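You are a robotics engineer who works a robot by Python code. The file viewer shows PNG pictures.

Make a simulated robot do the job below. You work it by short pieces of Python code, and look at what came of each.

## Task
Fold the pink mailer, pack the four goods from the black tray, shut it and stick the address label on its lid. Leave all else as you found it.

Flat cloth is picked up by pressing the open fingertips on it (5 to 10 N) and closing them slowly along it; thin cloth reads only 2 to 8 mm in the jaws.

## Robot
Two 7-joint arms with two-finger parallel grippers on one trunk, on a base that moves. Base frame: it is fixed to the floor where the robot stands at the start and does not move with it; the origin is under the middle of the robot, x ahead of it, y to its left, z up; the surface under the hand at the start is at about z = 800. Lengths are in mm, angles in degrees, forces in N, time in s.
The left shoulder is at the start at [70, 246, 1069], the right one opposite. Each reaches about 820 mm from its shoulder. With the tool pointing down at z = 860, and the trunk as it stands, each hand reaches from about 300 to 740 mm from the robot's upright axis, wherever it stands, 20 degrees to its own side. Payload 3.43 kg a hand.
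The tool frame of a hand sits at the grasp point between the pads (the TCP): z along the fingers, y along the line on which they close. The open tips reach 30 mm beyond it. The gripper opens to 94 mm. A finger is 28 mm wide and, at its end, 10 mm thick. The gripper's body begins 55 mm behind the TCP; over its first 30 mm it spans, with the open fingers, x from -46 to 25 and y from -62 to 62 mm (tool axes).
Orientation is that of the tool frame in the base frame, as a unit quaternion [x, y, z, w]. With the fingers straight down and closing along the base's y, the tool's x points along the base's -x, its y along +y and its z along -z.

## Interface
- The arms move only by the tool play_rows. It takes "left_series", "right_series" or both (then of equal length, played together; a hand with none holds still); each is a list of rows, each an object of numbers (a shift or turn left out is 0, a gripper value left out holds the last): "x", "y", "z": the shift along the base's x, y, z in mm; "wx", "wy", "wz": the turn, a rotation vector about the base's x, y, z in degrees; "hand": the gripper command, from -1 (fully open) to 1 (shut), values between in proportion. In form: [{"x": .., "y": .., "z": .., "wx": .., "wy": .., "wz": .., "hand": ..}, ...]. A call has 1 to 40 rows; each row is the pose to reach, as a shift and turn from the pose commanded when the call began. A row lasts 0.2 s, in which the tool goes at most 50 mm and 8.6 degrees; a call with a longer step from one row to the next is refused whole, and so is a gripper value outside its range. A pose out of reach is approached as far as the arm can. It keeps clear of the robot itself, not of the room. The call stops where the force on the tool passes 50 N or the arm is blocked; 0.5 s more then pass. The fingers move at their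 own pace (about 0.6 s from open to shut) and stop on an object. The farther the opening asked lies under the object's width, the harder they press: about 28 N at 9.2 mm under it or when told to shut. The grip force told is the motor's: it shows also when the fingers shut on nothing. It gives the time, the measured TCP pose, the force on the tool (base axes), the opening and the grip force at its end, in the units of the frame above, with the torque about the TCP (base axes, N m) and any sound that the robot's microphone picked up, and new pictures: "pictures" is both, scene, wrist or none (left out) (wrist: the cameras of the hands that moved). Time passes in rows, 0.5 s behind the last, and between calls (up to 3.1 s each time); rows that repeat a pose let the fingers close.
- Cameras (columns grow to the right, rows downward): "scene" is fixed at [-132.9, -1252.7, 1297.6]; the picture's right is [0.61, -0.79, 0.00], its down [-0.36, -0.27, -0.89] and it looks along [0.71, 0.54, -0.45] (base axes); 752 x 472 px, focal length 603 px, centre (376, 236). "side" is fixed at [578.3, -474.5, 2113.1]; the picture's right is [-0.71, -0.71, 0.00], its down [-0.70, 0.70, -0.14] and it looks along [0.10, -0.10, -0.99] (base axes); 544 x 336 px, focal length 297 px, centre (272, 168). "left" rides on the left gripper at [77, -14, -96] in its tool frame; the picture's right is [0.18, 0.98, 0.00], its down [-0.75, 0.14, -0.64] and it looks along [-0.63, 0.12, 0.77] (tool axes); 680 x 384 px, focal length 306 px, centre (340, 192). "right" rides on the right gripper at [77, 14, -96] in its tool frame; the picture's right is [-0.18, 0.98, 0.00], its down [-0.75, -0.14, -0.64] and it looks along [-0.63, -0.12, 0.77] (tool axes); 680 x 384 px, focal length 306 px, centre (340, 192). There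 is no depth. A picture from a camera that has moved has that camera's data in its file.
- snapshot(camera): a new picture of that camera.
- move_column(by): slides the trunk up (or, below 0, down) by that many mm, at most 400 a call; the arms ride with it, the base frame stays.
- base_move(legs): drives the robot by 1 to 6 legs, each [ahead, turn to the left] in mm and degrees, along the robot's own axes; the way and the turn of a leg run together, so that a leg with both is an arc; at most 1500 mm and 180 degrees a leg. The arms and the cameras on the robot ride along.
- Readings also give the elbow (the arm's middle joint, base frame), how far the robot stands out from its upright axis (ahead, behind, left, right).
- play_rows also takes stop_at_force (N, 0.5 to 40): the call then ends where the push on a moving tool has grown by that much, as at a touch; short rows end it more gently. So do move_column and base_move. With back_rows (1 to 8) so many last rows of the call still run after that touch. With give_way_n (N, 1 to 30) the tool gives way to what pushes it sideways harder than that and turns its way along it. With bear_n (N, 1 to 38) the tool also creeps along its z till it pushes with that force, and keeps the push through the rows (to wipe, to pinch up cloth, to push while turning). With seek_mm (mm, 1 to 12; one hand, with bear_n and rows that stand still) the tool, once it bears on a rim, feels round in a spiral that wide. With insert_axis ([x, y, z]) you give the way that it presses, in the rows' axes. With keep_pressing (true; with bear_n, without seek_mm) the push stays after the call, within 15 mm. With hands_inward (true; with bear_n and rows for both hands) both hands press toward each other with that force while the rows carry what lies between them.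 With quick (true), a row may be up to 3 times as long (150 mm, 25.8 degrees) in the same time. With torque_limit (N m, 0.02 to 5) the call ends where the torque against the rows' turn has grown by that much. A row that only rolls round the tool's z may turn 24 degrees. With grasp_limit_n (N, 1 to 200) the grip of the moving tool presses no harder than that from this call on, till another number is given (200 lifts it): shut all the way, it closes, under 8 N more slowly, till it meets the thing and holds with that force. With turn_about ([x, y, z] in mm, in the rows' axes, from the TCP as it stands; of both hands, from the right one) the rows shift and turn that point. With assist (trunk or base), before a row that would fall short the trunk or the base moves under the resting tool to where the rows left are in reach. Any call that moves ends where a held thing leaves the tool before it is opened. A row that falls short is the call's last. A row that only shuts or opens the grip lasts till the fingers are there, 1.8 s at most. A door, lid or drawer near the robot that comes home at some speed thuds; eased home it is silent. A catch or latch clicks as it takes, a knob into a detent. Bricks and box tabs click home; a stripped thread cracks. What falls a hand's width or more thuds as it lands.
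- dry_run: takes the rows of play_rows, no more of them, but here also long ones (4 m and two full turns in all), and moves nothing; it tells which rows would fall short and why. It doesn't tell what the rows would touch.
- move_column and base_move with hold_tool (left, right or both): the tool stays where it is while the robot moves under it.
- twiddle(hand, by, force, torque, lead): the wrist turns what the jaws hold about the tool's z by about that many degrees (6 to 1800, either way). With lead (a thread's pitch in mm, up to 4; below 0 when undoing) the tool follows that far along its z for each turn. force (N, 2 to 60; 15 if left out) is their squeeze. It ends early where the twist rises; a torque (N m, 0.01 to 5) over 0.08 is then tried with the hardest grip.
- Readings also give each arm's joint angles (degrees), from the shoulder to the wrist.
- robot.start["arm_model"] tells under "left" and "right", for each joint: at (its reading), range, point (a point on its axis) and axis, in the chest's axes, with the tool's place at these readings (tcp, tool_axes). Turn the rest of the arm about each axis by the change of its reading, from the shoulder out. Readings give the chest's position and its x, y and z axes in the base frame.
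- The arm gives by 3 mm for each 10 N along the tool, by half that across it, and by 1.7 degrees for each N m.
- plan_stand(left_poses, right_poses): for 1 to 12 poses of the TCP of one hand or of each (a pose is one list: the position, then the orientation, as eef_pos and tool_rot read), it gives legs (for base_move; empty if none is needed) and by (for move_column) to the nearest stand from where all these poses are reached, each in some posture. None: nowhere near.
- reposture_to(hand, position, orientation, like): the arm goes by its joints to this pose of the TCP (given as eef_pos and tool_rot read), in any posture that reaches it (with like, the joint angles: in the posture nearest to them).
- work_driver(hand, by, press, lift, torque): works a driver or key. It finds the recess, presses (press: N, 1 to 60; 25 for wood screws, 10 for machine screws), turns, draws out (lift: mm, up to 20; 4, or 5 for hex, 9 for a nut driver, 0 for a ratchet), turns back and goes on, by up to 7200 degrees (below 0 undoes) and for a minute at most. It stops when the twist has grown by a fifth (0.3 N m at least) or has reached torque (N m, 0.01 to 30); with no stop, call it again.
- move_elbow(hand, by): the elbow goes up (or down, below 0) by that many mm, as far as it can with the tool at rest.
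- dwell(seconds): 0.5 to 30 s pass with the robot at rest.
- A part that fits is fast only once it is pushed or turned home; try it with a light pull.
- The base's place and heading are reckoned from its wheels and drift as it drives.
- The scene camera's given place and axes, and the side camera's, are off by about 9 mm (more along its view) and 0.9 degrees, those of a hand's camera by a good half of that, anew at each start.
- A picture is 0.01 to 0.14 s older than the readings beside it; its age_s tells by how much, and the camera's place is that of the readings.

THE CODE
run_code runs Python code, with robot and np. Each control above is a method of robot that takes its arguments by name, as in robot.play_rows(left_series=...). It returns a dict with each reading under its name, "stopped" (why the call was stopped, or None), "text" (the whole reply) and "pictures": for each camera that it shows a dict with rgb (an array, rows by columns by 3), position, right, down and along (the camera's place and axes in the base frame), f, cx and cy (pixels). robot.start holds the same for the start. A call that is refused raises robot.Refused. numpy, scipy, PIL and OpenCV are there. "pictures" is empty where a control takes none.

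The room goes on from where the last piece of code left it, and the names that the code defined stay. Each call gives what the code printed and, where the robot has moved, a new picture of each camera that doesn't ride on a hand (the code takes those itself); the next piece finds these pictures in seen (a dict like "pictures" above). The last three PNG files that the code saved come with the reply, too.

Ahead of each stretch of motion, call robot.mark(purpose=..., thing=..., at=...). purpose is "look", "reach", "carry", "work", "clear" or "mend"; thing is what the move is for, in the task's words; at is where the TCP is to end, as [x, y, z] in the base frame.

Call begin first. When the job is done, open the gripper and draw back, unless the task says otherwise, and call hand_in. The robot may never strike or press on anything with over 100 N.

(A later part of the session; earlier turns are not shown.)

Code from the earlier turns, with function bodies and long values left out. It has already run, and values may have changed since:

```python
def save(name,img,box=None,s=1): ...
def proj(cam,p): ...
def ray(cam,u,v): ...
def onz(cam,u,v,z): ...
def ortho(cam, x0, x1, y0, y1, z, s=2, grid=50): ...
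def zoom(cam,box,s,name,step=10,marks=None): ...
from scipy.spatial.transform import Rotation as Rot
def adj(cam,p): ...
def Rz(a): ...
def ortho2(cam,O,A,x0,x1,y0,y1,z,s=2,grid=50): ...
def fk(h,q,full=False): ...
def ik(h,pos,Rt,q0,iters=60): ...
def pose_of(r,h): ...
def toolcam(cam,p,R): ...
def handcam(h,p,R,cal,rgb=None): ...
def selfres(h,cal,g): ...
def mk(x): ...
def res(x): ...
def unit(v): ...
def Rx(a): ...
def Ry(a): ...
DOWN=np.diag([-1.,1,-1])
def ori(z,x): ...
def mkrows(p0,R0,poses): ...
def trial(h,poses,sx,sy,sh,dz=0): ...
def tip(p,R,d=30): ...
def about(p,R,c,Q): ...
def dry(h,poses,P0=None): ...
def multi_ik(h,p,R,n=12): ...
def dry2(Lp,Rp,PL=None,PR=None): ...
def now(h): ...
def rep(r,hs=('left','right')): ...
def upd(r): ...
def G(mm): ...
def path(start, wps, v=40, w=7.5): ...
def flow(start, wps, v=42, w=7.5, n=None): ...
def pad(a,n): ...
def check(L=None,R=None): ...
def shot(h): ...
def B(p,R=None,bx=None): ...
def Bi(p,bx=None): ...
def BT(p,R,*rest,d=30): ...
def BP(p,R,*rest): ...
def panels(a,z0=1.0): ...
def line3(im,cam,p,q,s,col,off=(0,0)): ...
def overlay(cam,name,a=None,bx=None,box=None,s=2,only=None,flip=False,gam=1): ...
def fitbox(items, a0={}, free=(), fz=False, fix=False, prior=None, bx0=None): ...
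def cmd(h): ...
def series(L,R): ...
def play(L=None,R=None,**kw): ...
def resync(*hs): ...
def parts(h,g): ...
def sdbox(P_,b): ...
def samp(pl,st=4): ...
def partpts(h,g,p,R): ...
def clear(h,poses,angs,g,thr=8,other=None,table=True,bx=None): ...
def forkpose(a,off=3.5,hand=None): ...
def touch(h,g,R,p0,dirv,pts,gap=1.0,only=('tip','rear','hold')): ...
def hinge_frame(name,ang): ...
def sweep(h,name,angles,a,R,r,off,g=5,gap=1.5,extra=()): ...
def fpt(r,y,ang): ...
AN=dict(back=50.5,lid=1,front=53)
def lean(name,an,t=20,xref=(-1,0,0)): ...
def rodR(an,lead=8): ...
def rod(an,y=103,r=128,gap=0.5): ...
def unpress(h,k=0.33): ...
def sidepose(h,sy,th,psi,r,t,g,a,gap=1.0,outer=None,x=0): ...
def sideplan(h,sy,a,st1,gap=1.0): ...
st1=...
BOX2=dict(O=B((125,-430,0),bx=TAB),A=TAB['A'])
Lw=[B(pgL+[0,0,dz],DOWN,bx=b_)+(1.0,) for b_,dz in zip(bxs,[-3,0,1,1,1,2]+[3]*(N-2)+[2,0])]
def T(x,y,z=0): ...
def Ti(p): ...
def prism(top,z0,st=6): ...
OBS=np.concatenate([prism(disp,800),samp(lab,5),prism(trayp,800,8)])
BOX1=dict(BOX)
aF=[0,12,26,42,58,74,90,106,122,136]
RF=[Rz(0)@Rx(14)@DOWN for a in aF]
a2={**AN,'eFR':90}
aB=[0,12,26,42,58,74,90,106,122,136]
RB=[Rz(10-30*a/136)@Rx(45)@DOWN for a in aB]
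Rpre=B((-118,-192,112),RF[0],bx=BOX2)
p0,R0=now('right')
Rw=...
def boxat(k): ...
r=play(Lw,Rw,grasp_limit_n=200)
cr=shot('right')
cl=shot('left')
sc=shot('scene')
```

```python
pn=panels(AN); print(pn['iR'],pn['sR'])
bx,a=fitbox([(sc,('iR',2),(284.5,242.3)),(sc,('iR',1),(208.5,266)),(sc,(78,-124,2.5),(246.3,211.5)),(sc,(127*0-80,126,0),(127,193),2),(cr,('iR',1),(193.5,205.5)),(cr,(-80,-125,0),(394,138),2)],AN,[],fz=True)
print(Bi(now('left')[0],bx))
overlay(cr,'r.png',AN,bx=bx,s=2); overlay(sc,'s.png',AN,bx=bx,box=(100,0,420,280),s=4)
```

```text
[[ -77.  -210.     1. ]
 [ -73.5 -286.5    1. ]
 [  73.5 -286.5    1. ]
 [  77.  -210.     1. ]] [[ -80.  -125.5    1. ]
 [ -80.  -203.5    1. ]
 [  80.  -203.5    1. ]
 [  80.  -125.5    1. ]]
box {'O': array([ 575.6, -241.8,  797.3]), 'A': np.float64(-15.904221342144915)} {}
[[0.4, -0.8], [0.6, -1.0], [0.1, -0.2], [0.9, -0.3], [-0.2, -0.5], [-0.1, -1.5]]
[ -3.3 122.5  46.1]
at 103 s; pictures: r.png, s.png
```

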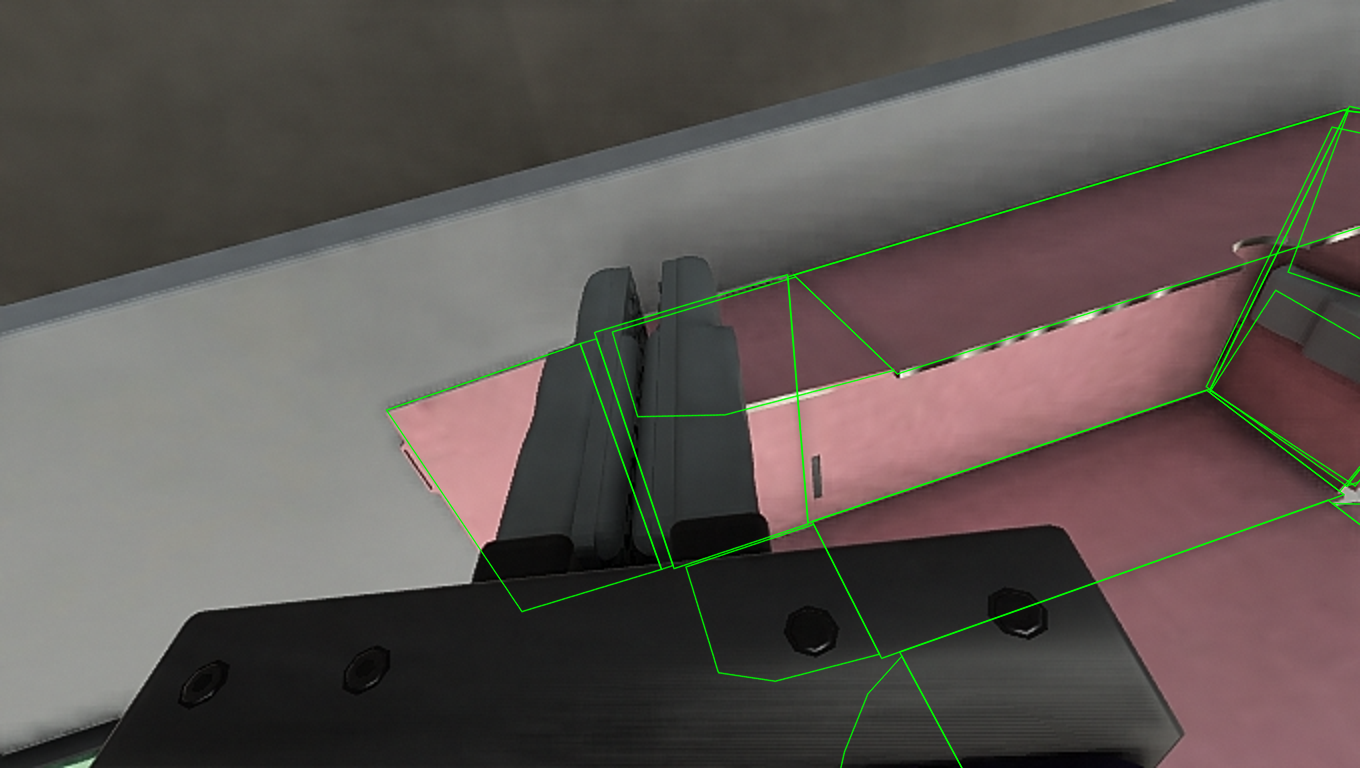

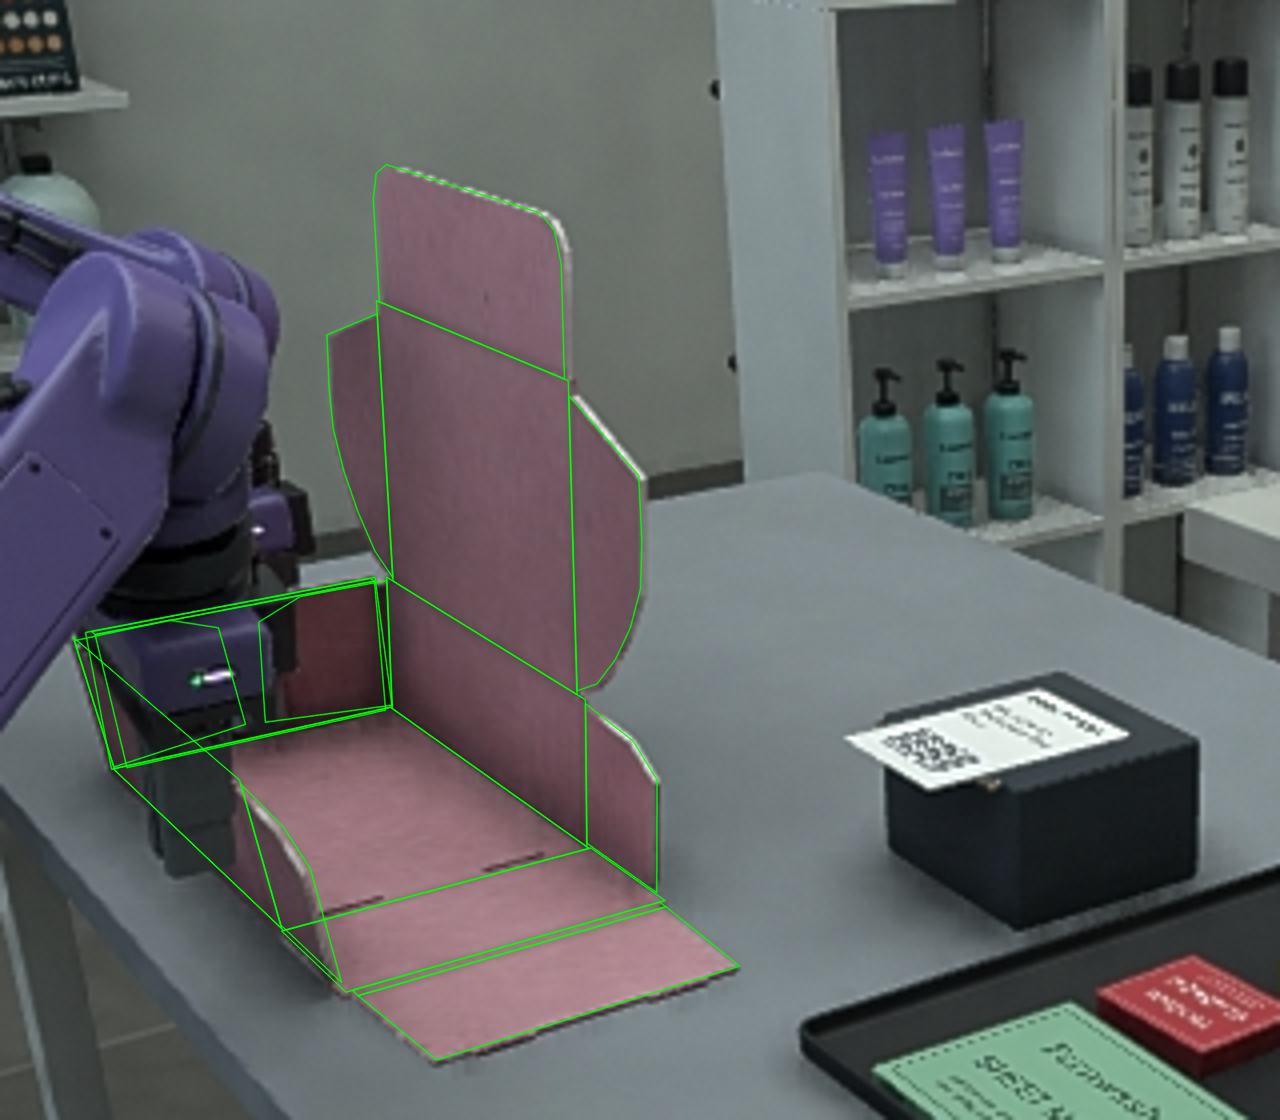

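```python
BOX=dict(O=np.array([573.8,-241.5,800.]),A=-15.9)
print([np.round(shot('right')['tool'][0],1) for _ in range(3)],cmd('right')[0])
SF,AF=sweep('right','eFR',aF,AN,RF,60,np.array([0,0,36.]))
SB,AB=sweep('right','eBR',aB,a2,RB,60,np.array([0,0,36.]))
RF0=RF[0]
R1=flow(cmd('right'),[BP((-112,-190,72),RF0,G(5)),SF[0]],v=22)+SF[1:]
Lp=B((0,0,0)); 
pL,RL=now('left')
print(len(R1)); check(None,R1)
for ps in R1: print(np.round(Bi(ps[0]),1))
```

```text
[array([ 398.3, -391.5,  904.4]), array([ 398.3, -391.5,  904.4]), array([ 398.3, -391.5,  904.4])] [ 399.  -392.7  912. ]
13
dry 0 13 every row is in reach
[-125.  -192.9   98.2]
[-119.5 -191.6   83.7]
[-112. -190.   72.]
[-102.  -190.3   65.1]
[ -90.4 -194.    65.1]
[ -75.1 -195.1   65.1]
[ -56.6 -190.8   65.1]
[ -39.1 -179.6   65.1]
[ -26.1 -163.6   65.1]
[ -19.  -143.4   65.1]
[ -17.1 -128.6   65.1]
[ -19.2 -112.7   65.1]
[-25.1 -98.9  65.1]
at 103 s; pictures: scene, side
```

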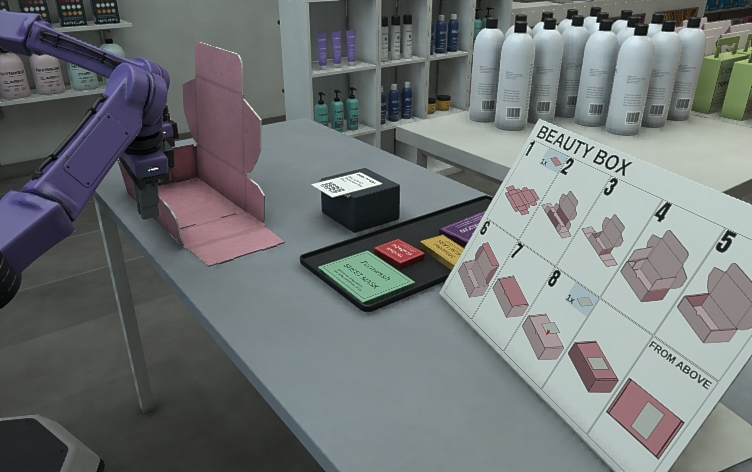

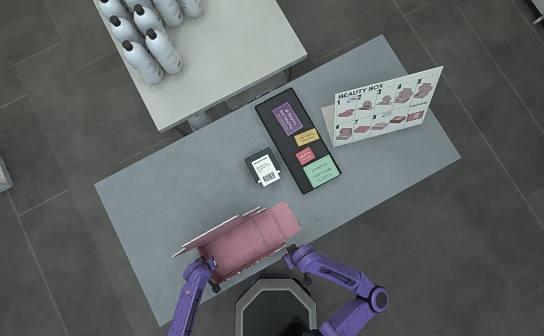

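```python
resync('right')
R1=flow(cmd('right'),[BP((-112,-190,72),RF0,G(5)),SF[0]],v=20)+SF[1:]
back=[SF[8],BP((-8,-128,65),RF0,G(5)),]
R2=path(SF[-1],[BP((-12,-120,65),RF0,G(5),25)])+flow(BP((-12,-120,65),RF0),[BP((5,-160,66),Rz(2)@Rx(20)@DOWN,G(5)),BP((45,-226,64),Rz(6)@Rx(34)@DOWN,G(5)),BP((100,-250,60),RB[0],G(5))],v=40)
pl,Rl=cmd('left')
L1=[(pl-[0,0,d],Rl,1.0) for d in (2.5,5,7)]
clear('right',R2[2:],a2,5,other=OBS,thr=15)
for ps in R2: print(np.round(Bi(ps[0]),1))
if check(L1,R1+R2):
    robot.mark(purpose='work',thing='pink mailer: front right ear',at=[float(x) for x in SF[-1][0]])
    r=play(L1,R1+R2)
    cr=shot('right'); cl=shot('left'); sc=shot('scene'); sd=shot('side')
    overlay(cr,'r.png',a2,s=2); overlay(sc,'s.png',a2,box=(100,0,420,280),s=4); overlay(sd,'d.png',a2,box=(160,180,330,300),s=6)
```

```text
right clear: {}
[ -12. -120.   65.]
[  -4.1 -140.    65.7]
[   6.8 -163.7   66. ]
[  20.6 -190.8   65.5]
[  36.8 -216.3   64.5]
[  55.  -234.1   63.3]
[  78.2 -244.7   61.7]
[ 100. -250.   60.]
dry 3 21 every row is in reach
left miss [ 3.3 -0.9  6.4] [-0.1 -0.5  0.1]
right miss [-1.4 -1.9 -0.9] [-0.  -0.2  0.2]
t 107.4 stopped: None
  left p [608.0, -125.1, 843.1] F [-4.8, 0.2, 18.3] M [-0.13, -0.61, 0.0] gap 13.0 27.9 q [108.4, -19.4, 49.3, 52.5, -21.7, -80.4, 62.4]
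  right p [600.1, -511.2, 859.1] F [0.4, 0.2, -0.4] M [0.02, -0.05, 0.0] gap 6.2 0.0 q [109.1, 61.4, 34.3, 48.6, 20.0, -105.5, 5.7]
  * left joints allow a turn about the tool's z of: [250.0, -30.0]
  * right joints allow a turn about the tool's z of: [180.0, -190.0]
at 107 s; pictures: scene, side, r.png, s.png, d.png
```

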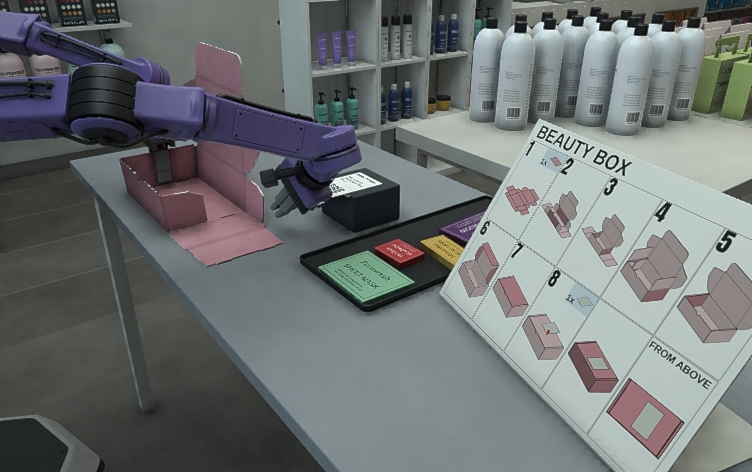

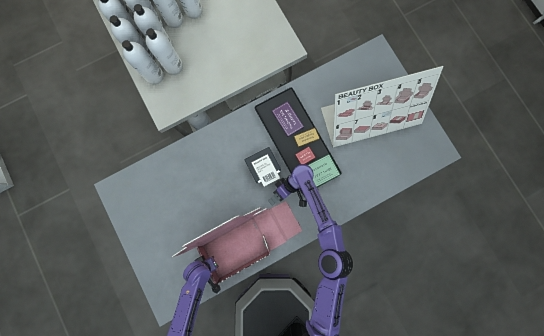

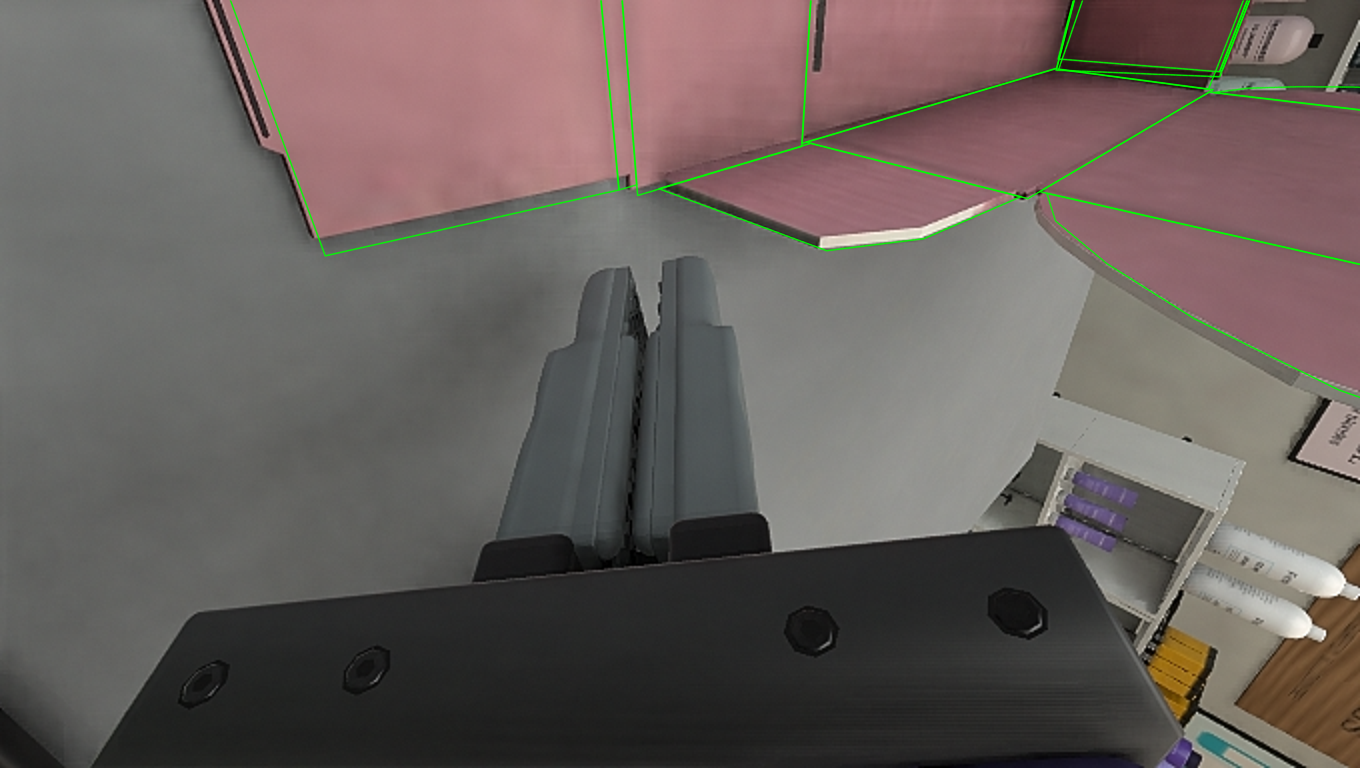

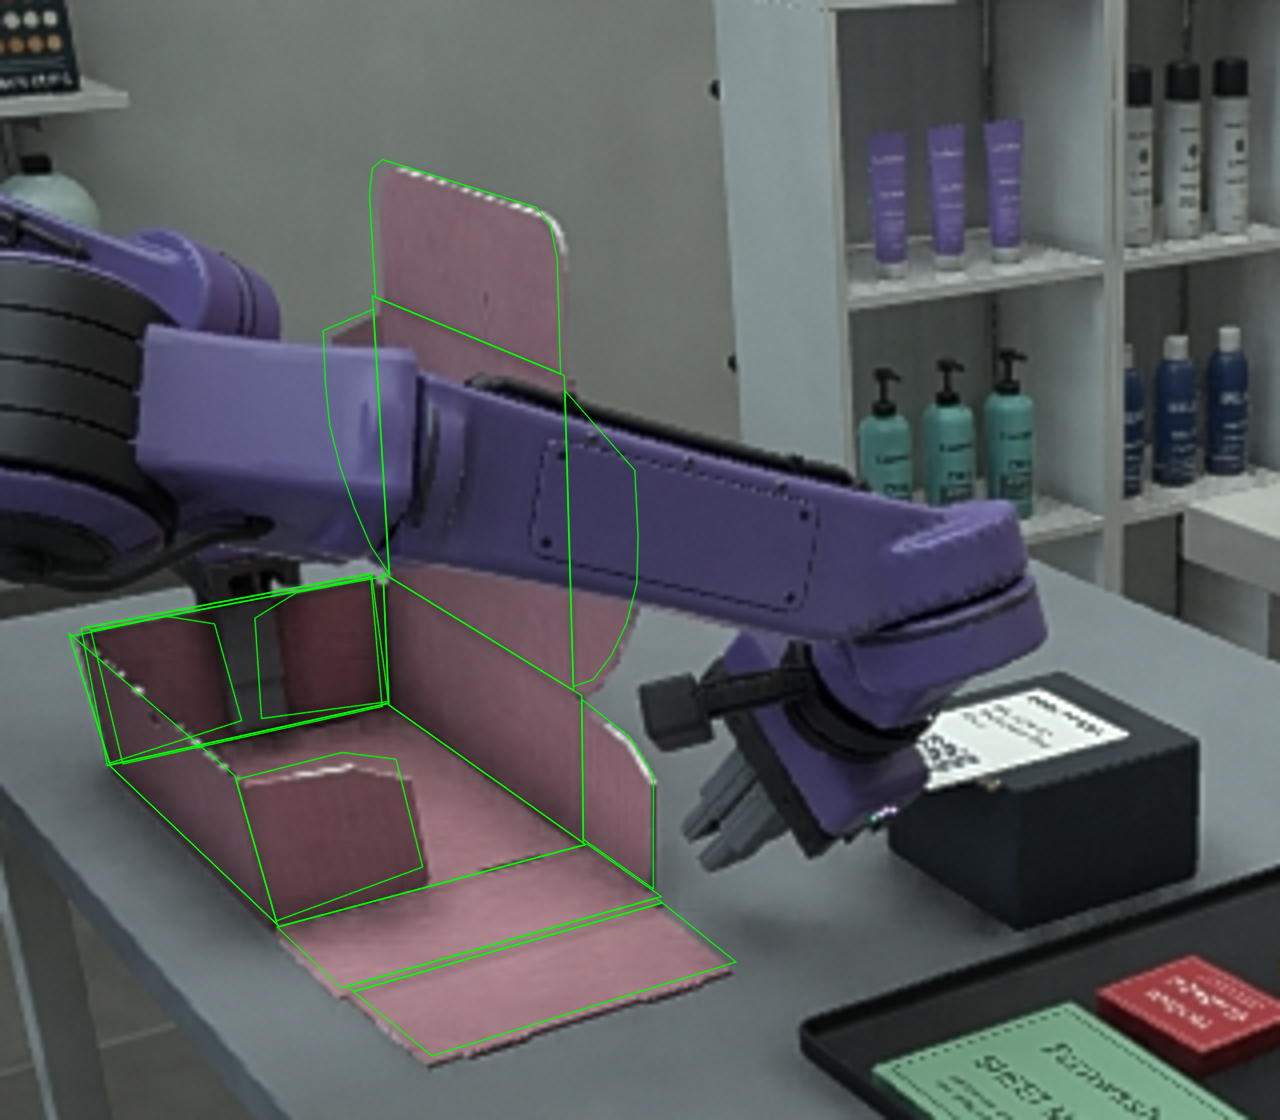

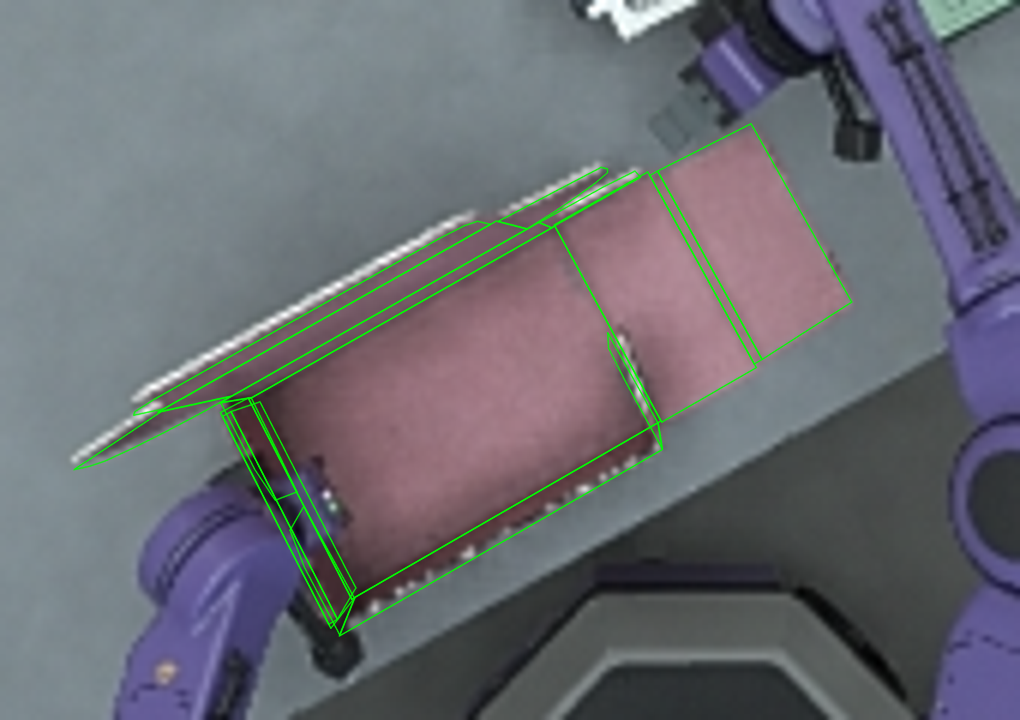

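```python
BOX=dict(O=np.array([573.3,-243.2,800.]),A=-16.1)
a2={**AN,'eFR':87}
SB,AB=sweep('right','eBR',aB,a2,RB,60,np.array([0,0,36.]))
a3={**a2,'eBR':90}
R1=flow(cmd('right'),[BP((112,-222,58),RB[0],G(5)),SB[0]],v=24)+SB[1:]
Rs=Rx(56)@DOWN
pre=BT((0,-312,24),Rs,G(5))
mid=BP((14,-135,57),RB[-1],G(5))
R2=path(SB[-1],[mid+(28,)])+flow(mid,[BP((10,-200,60),Rz(-12)@Rx(49)@DOWN,G(5)),BP((2,-300,54),Rz(-2)@Rx(55)@DOWN,G(5)),pre],v=42)
clear('right',R1[:3],a2,5,other=OBS,thr=15)
clear('right',R2[1:],a3,5,other=OBS,thr=20)
print(len(R1),len(R2))
for ps in R1[:4]+R2: print(np.round(Bi(ps[0]),1),np.round(Bi(ps[0]+30*ps[1][:,2]),1))
P1,P2,P3=sideplan('right',-1,a3,st1)
for ps,aa,g in P1+P2+P3: print(aa['sR'],aa['iR'],g,np.round(Bi(ps[0]),1),np.round(Bi(ps[0]+30*ps[1][:,2]),1))
clear('right',[p[0] for p in P1],[p[1] for p in P1],[p[2] for p in P1],other=OBS,thr=15)
```

```text
right clear: {('tip+', 'eBR'): (7.5, 2), ('body', 'other'): (14.0, 1), ('rear+', 'eBR'): (14.6, 2), ('tip-', 'eBR'): (10.2, 2)}
right clear: {('tip+', 'eFR'): (15.8, 0), ('tip-', 'eFR'): (16.0, 0), ('tip+', 'eBR'): (3.3, 0), ('tip-', 'eBR'): (12.9, 0), 'table': (14.1, 6)}
13 8
[ 108.7 -237.8   59.1] [ 105.  -216.9   37.9]
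[ 112.5 -225.5   58.2] [ 108.8 -204.6   37. ]
[ 109.2 -213.7   57.6] [ 105.5 -192.8   36.4]
[ 103.2 -203.9   57.2] [  99.5 -183.    36. ]
[  14. -135.   57.] [  21.3 -115.1   35.8]
[  12.6 -158.8   58.8] [  19.  -138.    38.1]
[  10.8 -188.    59.9] [  16.  -166.2   39.9]
[   8.4 -220.5   59.7] [  12.4 -197.8   40.5]
[   5.6 -254.2   58.2] [   8.3 -230.7   39.8]
[   2.9 -286.5   55.5] [   4.4 -262.2   37.9]
[   1.1 -314.6   50.4] [   1.7 -289.9   33.4]
[   0.  -336.9   40.8] [   0. -312.   24.]
-6 0 5 [   0.  -295.   -33.2] [   0.  -270.1  -50. ]
3 0 5 [   0.  -298.1   -6.2] [   0.  -273.2  -23. ]
12 0 5 [   0.  -294.9   26.4] [   0.  -270.3    9.2]
22 0 5 [  -0.  -286.8   53.8] [   0.  -262.9   35.7]
32 0 5 [   0.  -273.9   79. ] [   0.  -250.6   60.1]
42 0 5 [  -0.  -256.4  101.4] [   0.  -234.2   81.3]
52 0 5 [   0.  -239.1  119.6] [   0.  -217.9   98.3]
62 0 5 [   0.  -219.1  134.6] [   0.  -199.   112.3]
72 0 5 [   0.  -196.7  146. ] [   0.  -177.9  122.7]
81 0 11 [   0.  -177.6  151.3] [   0. -160.  127.]
89 0 18 [  -0.  -161.   152.6] [  -0.  -144.2  127.7]
90 10 26 [  -0.  -151.9  151. ] [  -0.  -135.5  125.8]
90 24 34 [   0.  -141.5  146.4] [   0.  -125.6  121. ]
90 38 42 [  -0.  -132.3  138.7] [  -0.  -116.8  112.9]
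90 52 50 [   0. -125.  128.] [   0.  -110.   102.1]
90 66 58 [   0.  -120.7  116.6] [  -0.  -106.6   90.2]
90 80 65 [  -0.  -119.1  105.6] [   0.  -106.    78.6]
90 92 57.5 [  -0.  -113.6   98.6] [  -0.  -101.4   71.2]
90 103 56.0 [   0.  -112.2   91.6] [  -0.  -101.4   63.6]
90 114 53.0 [   0.  -111.7   84.9] [  -0.  -102.4   56.4]
90 124 49.5 [  -0.  -110.8   79.3] [  -0.  -103.6   50.2]
90 133 46.5 [   0.  -110.3   73.6] [  -0.  -105.1   44.1]
90 141 43.0 [   0.  -109.9   67.4] [  -0.  -106.3   37.6]
90 149 39.0 [  -0.  -110.6   61.1] [  -0.  -108.6   31.2]
90 156 35.5 [   0.  -112.5   55.1] [  -0.  -111.5   25.1]
90 162 31.0 [   0.  -114.5   49.6] [   0.  -114.    19.6]
90 168 25.5 [   0.  -117.1   45.3] [   0.  -117.1   15.3]
right clear: {('tip+', 'iR'): (1.0, 5), ('rear+', 'iR'): (1.7, 0), ('conn', 'other'): (-0.2, 0), ('wrist', 'other'): (9.4, 0), ('wrist2', 'other'): (-0.8, 0), 'table': (-12.3, 1), ('rear-', 'iR'): (13.7, 5), ('tip-', 'iR'): (14.5, 8)}
at 107 s; pictures: none, as the robot has not moved
```

```python
R1=flow(cmd('right'),[BP((109,-222,58),RB[0],G(5)),SB[0]],v=24)+SB[1:]
pl,Rl=cmd('left'); pl0=pl+[0,0,6.5]      # unloaded pose
piv=B((0,127,0)); ax=Rz(BOX['A'])@np.array([1.,0,0])
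def tiltL(phi,dz=0):
    p,R=about(pl0,Rl,piv,Rot.from_rotvec(-ax*np.radians(phi)).as_matrix()); return (p+[0,0,dz],R,1.0)
n=len(R1)+len(R2)
L1=[(pl,Rl,1.0)]*(n-3)+[tiltL(0,-3),tiltL(0,-1),tiltL(1.5,-1),tiltL(4,-1),tiltL(7,-1),tiltL(9,-1)]
if check(L1,R1+R2):
    robot.mark(purpose='work',thing='pink mailer: back right ear',at=[float(x) for x in SB[-1][0]])
    r=play(L1,R1+R2)
    cr=shot('right'); cl=shot('left'); sc=shot('scene'); sd=shot('side')
    overlay(cr,'r.png',None,s=2); overlay(sc,'s.png',None,box=(100,0,420,280),s=4); overlay(sd,'d.png',a3,box=(160,180,330,300),s=6)
```

```text
dry 24 21 every row is in reach
left miss [ 1.5 -0.7 -0.2] [ 0.3 -0.3  0.1]
right miss [ 2.5 -1.3 -1.1] [-0.3 -0.1  0.4]
t 113.1 stopped: None
  left p [608.1, -118.4, 842.1] F [-0.3, 0.6, 6.4] M [0.05, -0.14, 0.03] gap 12.9 27.4 q [108.8, -12.2, 52.0, 59.3, -22.1, -72.6, 56.8]
  right p [482.4, -568.2, 839.7] F [0.1, 0.3, 1.5] M [0.01, -0.04, 0.03] gap 6.2 0.0 q [148.8, 92.0, 10.9, 62.4, 7.1, -110.1, 12.2]
  * left joints allow a turn about the tool's z of: [250.0, -100.0]
  * right joints allow a turn about the tool's z of: [160.0, -200.0]
at 113 s; pictures: scene, side, r.png, s.png, d.png
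```

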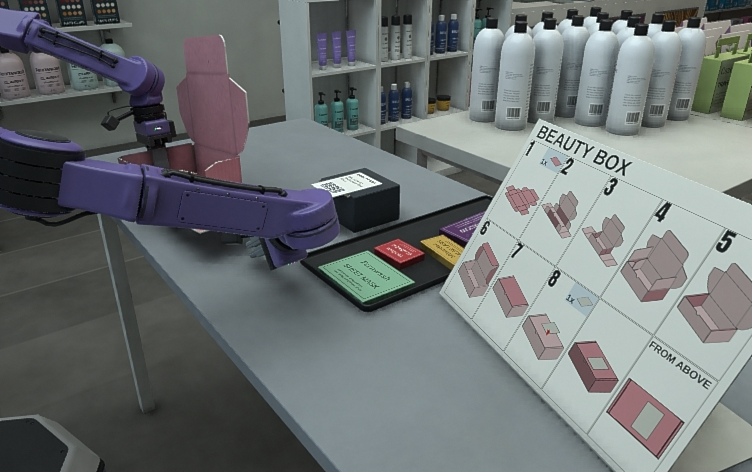

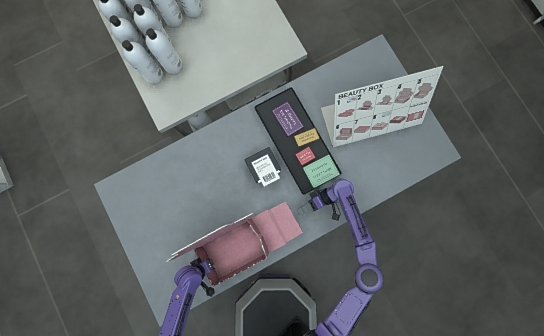

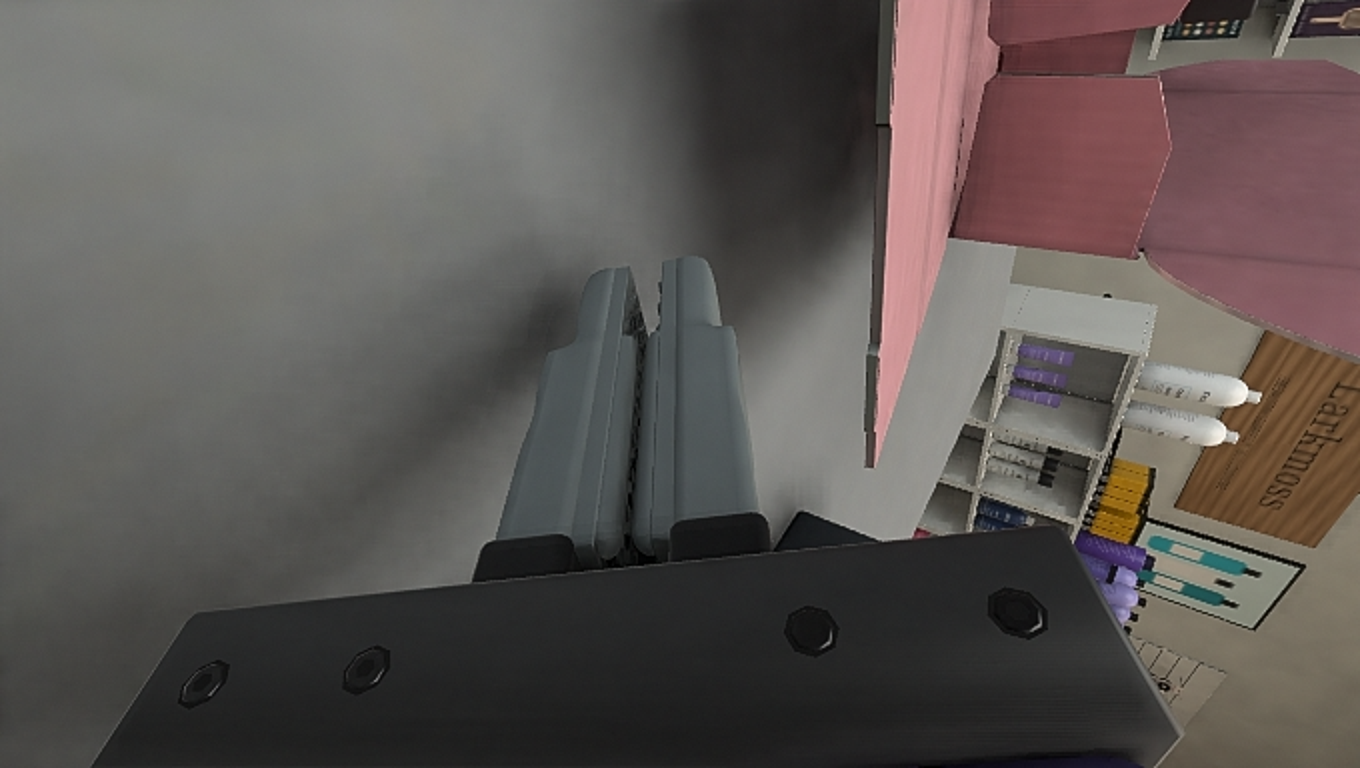

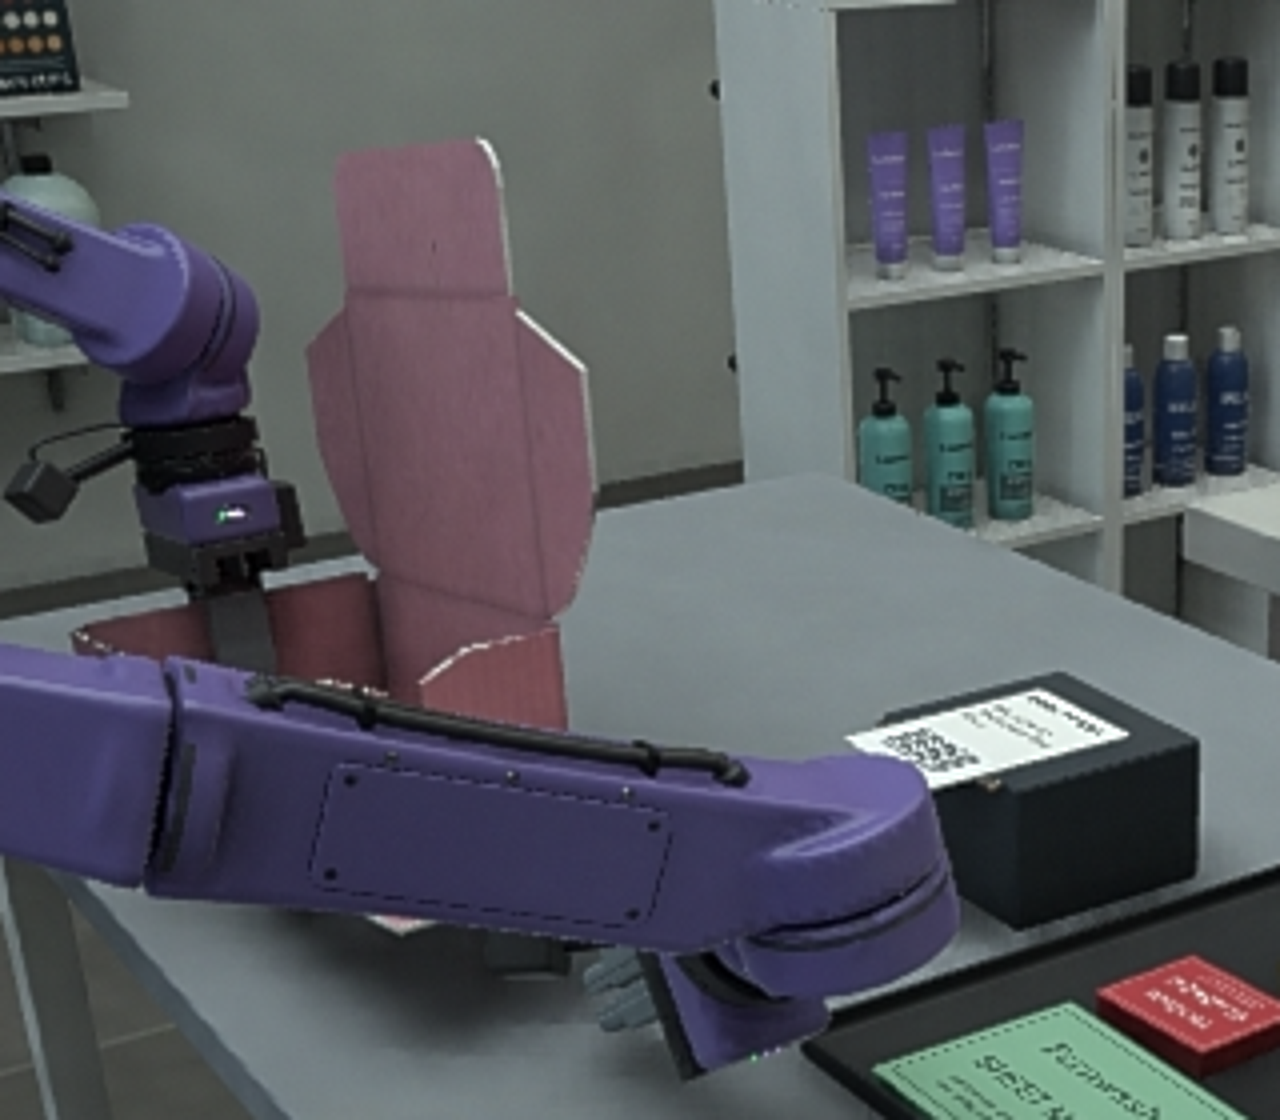

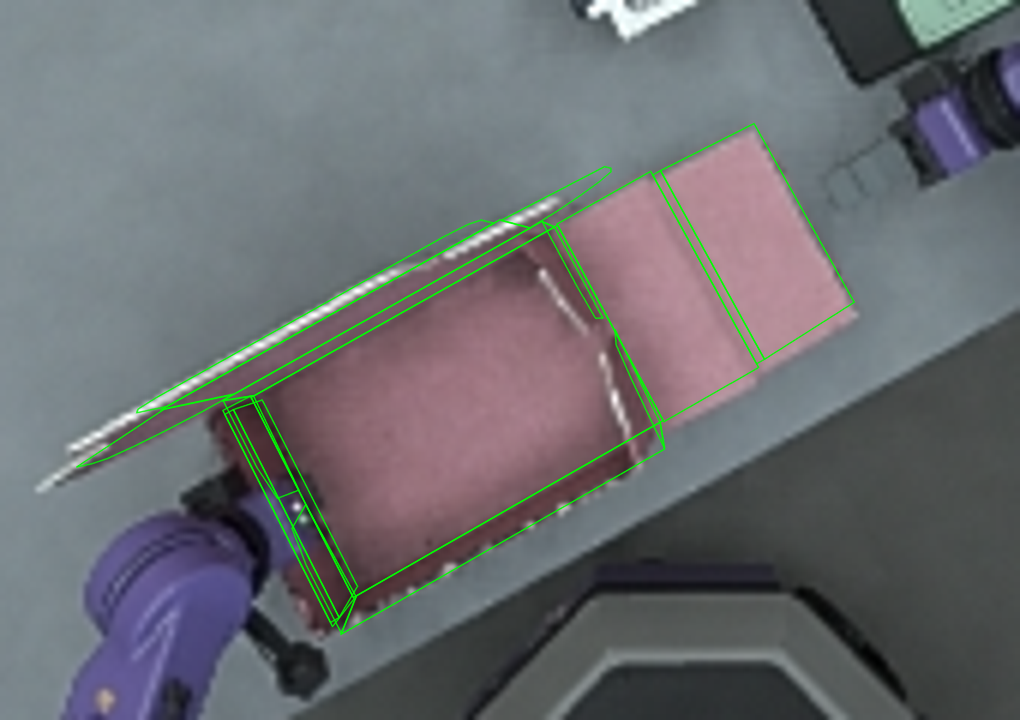

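```python
def onx(cam,u,v,x,bx=None):
    o=Bi(cam['position'],bx); d=Bi(cam['position']+ray(cam,u,v),bx)-o; return o+d*(x-o[0])/d[0]
print(onx(cr,435,233.5,72), onx(cr,476,119,79), onx(cr,568,128,84))
print(np.round(Bi(now('right')[0]+30*now('right')[1][:,2]),1))
```

```text
[  72.  -275.9   60.8] [  79.  -113.5   39.6] [  84.  -100.1  114. ]
[   2.7 -312.7   22.8]
at 113 s; pictures: none, as the robot has not moved
```

```python
BOX=dict(O=np.array([572.8,-241.5,800.]),A=-16.3)
P1,_,_=sideplan('right',-1,a3,st1)
R1=[BT((0,-296,24),Rs,G(5)),BT((0,-276,27),Rx(55)@DOWN,G(5))]+[p[0] for p in P1[3:]]
# gripper orders one row late
hs=[G(5)]+[x[2] for x in R1[:-1]]; hs[-1]=G(14)
R1=[(p,R,h_) for (p,R,_),h_ in zip(R1,hs)]
L1=[tiltL(9,-1),tiltL(9,-1),tiltL(7.5,-1),tiltL(5,-1),tiltL(2.5,-1),tiltL(0.5,-2),tiltL(0,-4.5),tiltL(0,-6.5)]
clear('right',R1[:3],None,5,other=OBS,thr=20)
if check(L1,R1):
    robot.mark(purpose='work',thing='pink mailer: right side wall',at=[float(x) for x in R1[-1][0]])
    r=play(L1,R1)
    a4={**a3,'sR':89}
    cr=shot('right'); cl=shot('left'); sc=shot('scene'); sd=shot('side')
    overlay(cr,'r.png',a4,s=2); overlay(sc,'s.png',a4,box=(100,0,420,280),s=4); overlay(cl,'l.png',a4,s=2)
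```

```text
right clear: {'table': (14.1, 0)}
dry 8 10 every row is in reach
left miss [3.5 0.6 5.6] [ 0.2 -0.4  0.1]
right miss [-0.  -2.2 -1.1] [ 0.3 -0.2  0.2]
t 116.5 stopped: None
  left p [608.2, -123.6, 842.3] F [2.2, 1.8, 16.1] M [0.12, 0.27, -0.14] gap 13.0 27.5 q [109.1, -19.2, 49.5, 52.9, -21.5, -80.8, 62.7]
  right p [527.6, -398.2, 951.5] F [-1.0, -0.8, 1.1] M [0.0, 0.01, 0.02] gap 13.4 0.0 q [139.7, 94.2, 49.1, 104.5, -30.1, -99.7, 58.8]
  * left joints allow a turn about the tool's z of: [250.0, -30.0]
  * right joints allow a turn about the tool's z of: [110.0, -230.0]
at 117 s; pictures: scene, side, r.png, s.png, l.png
```

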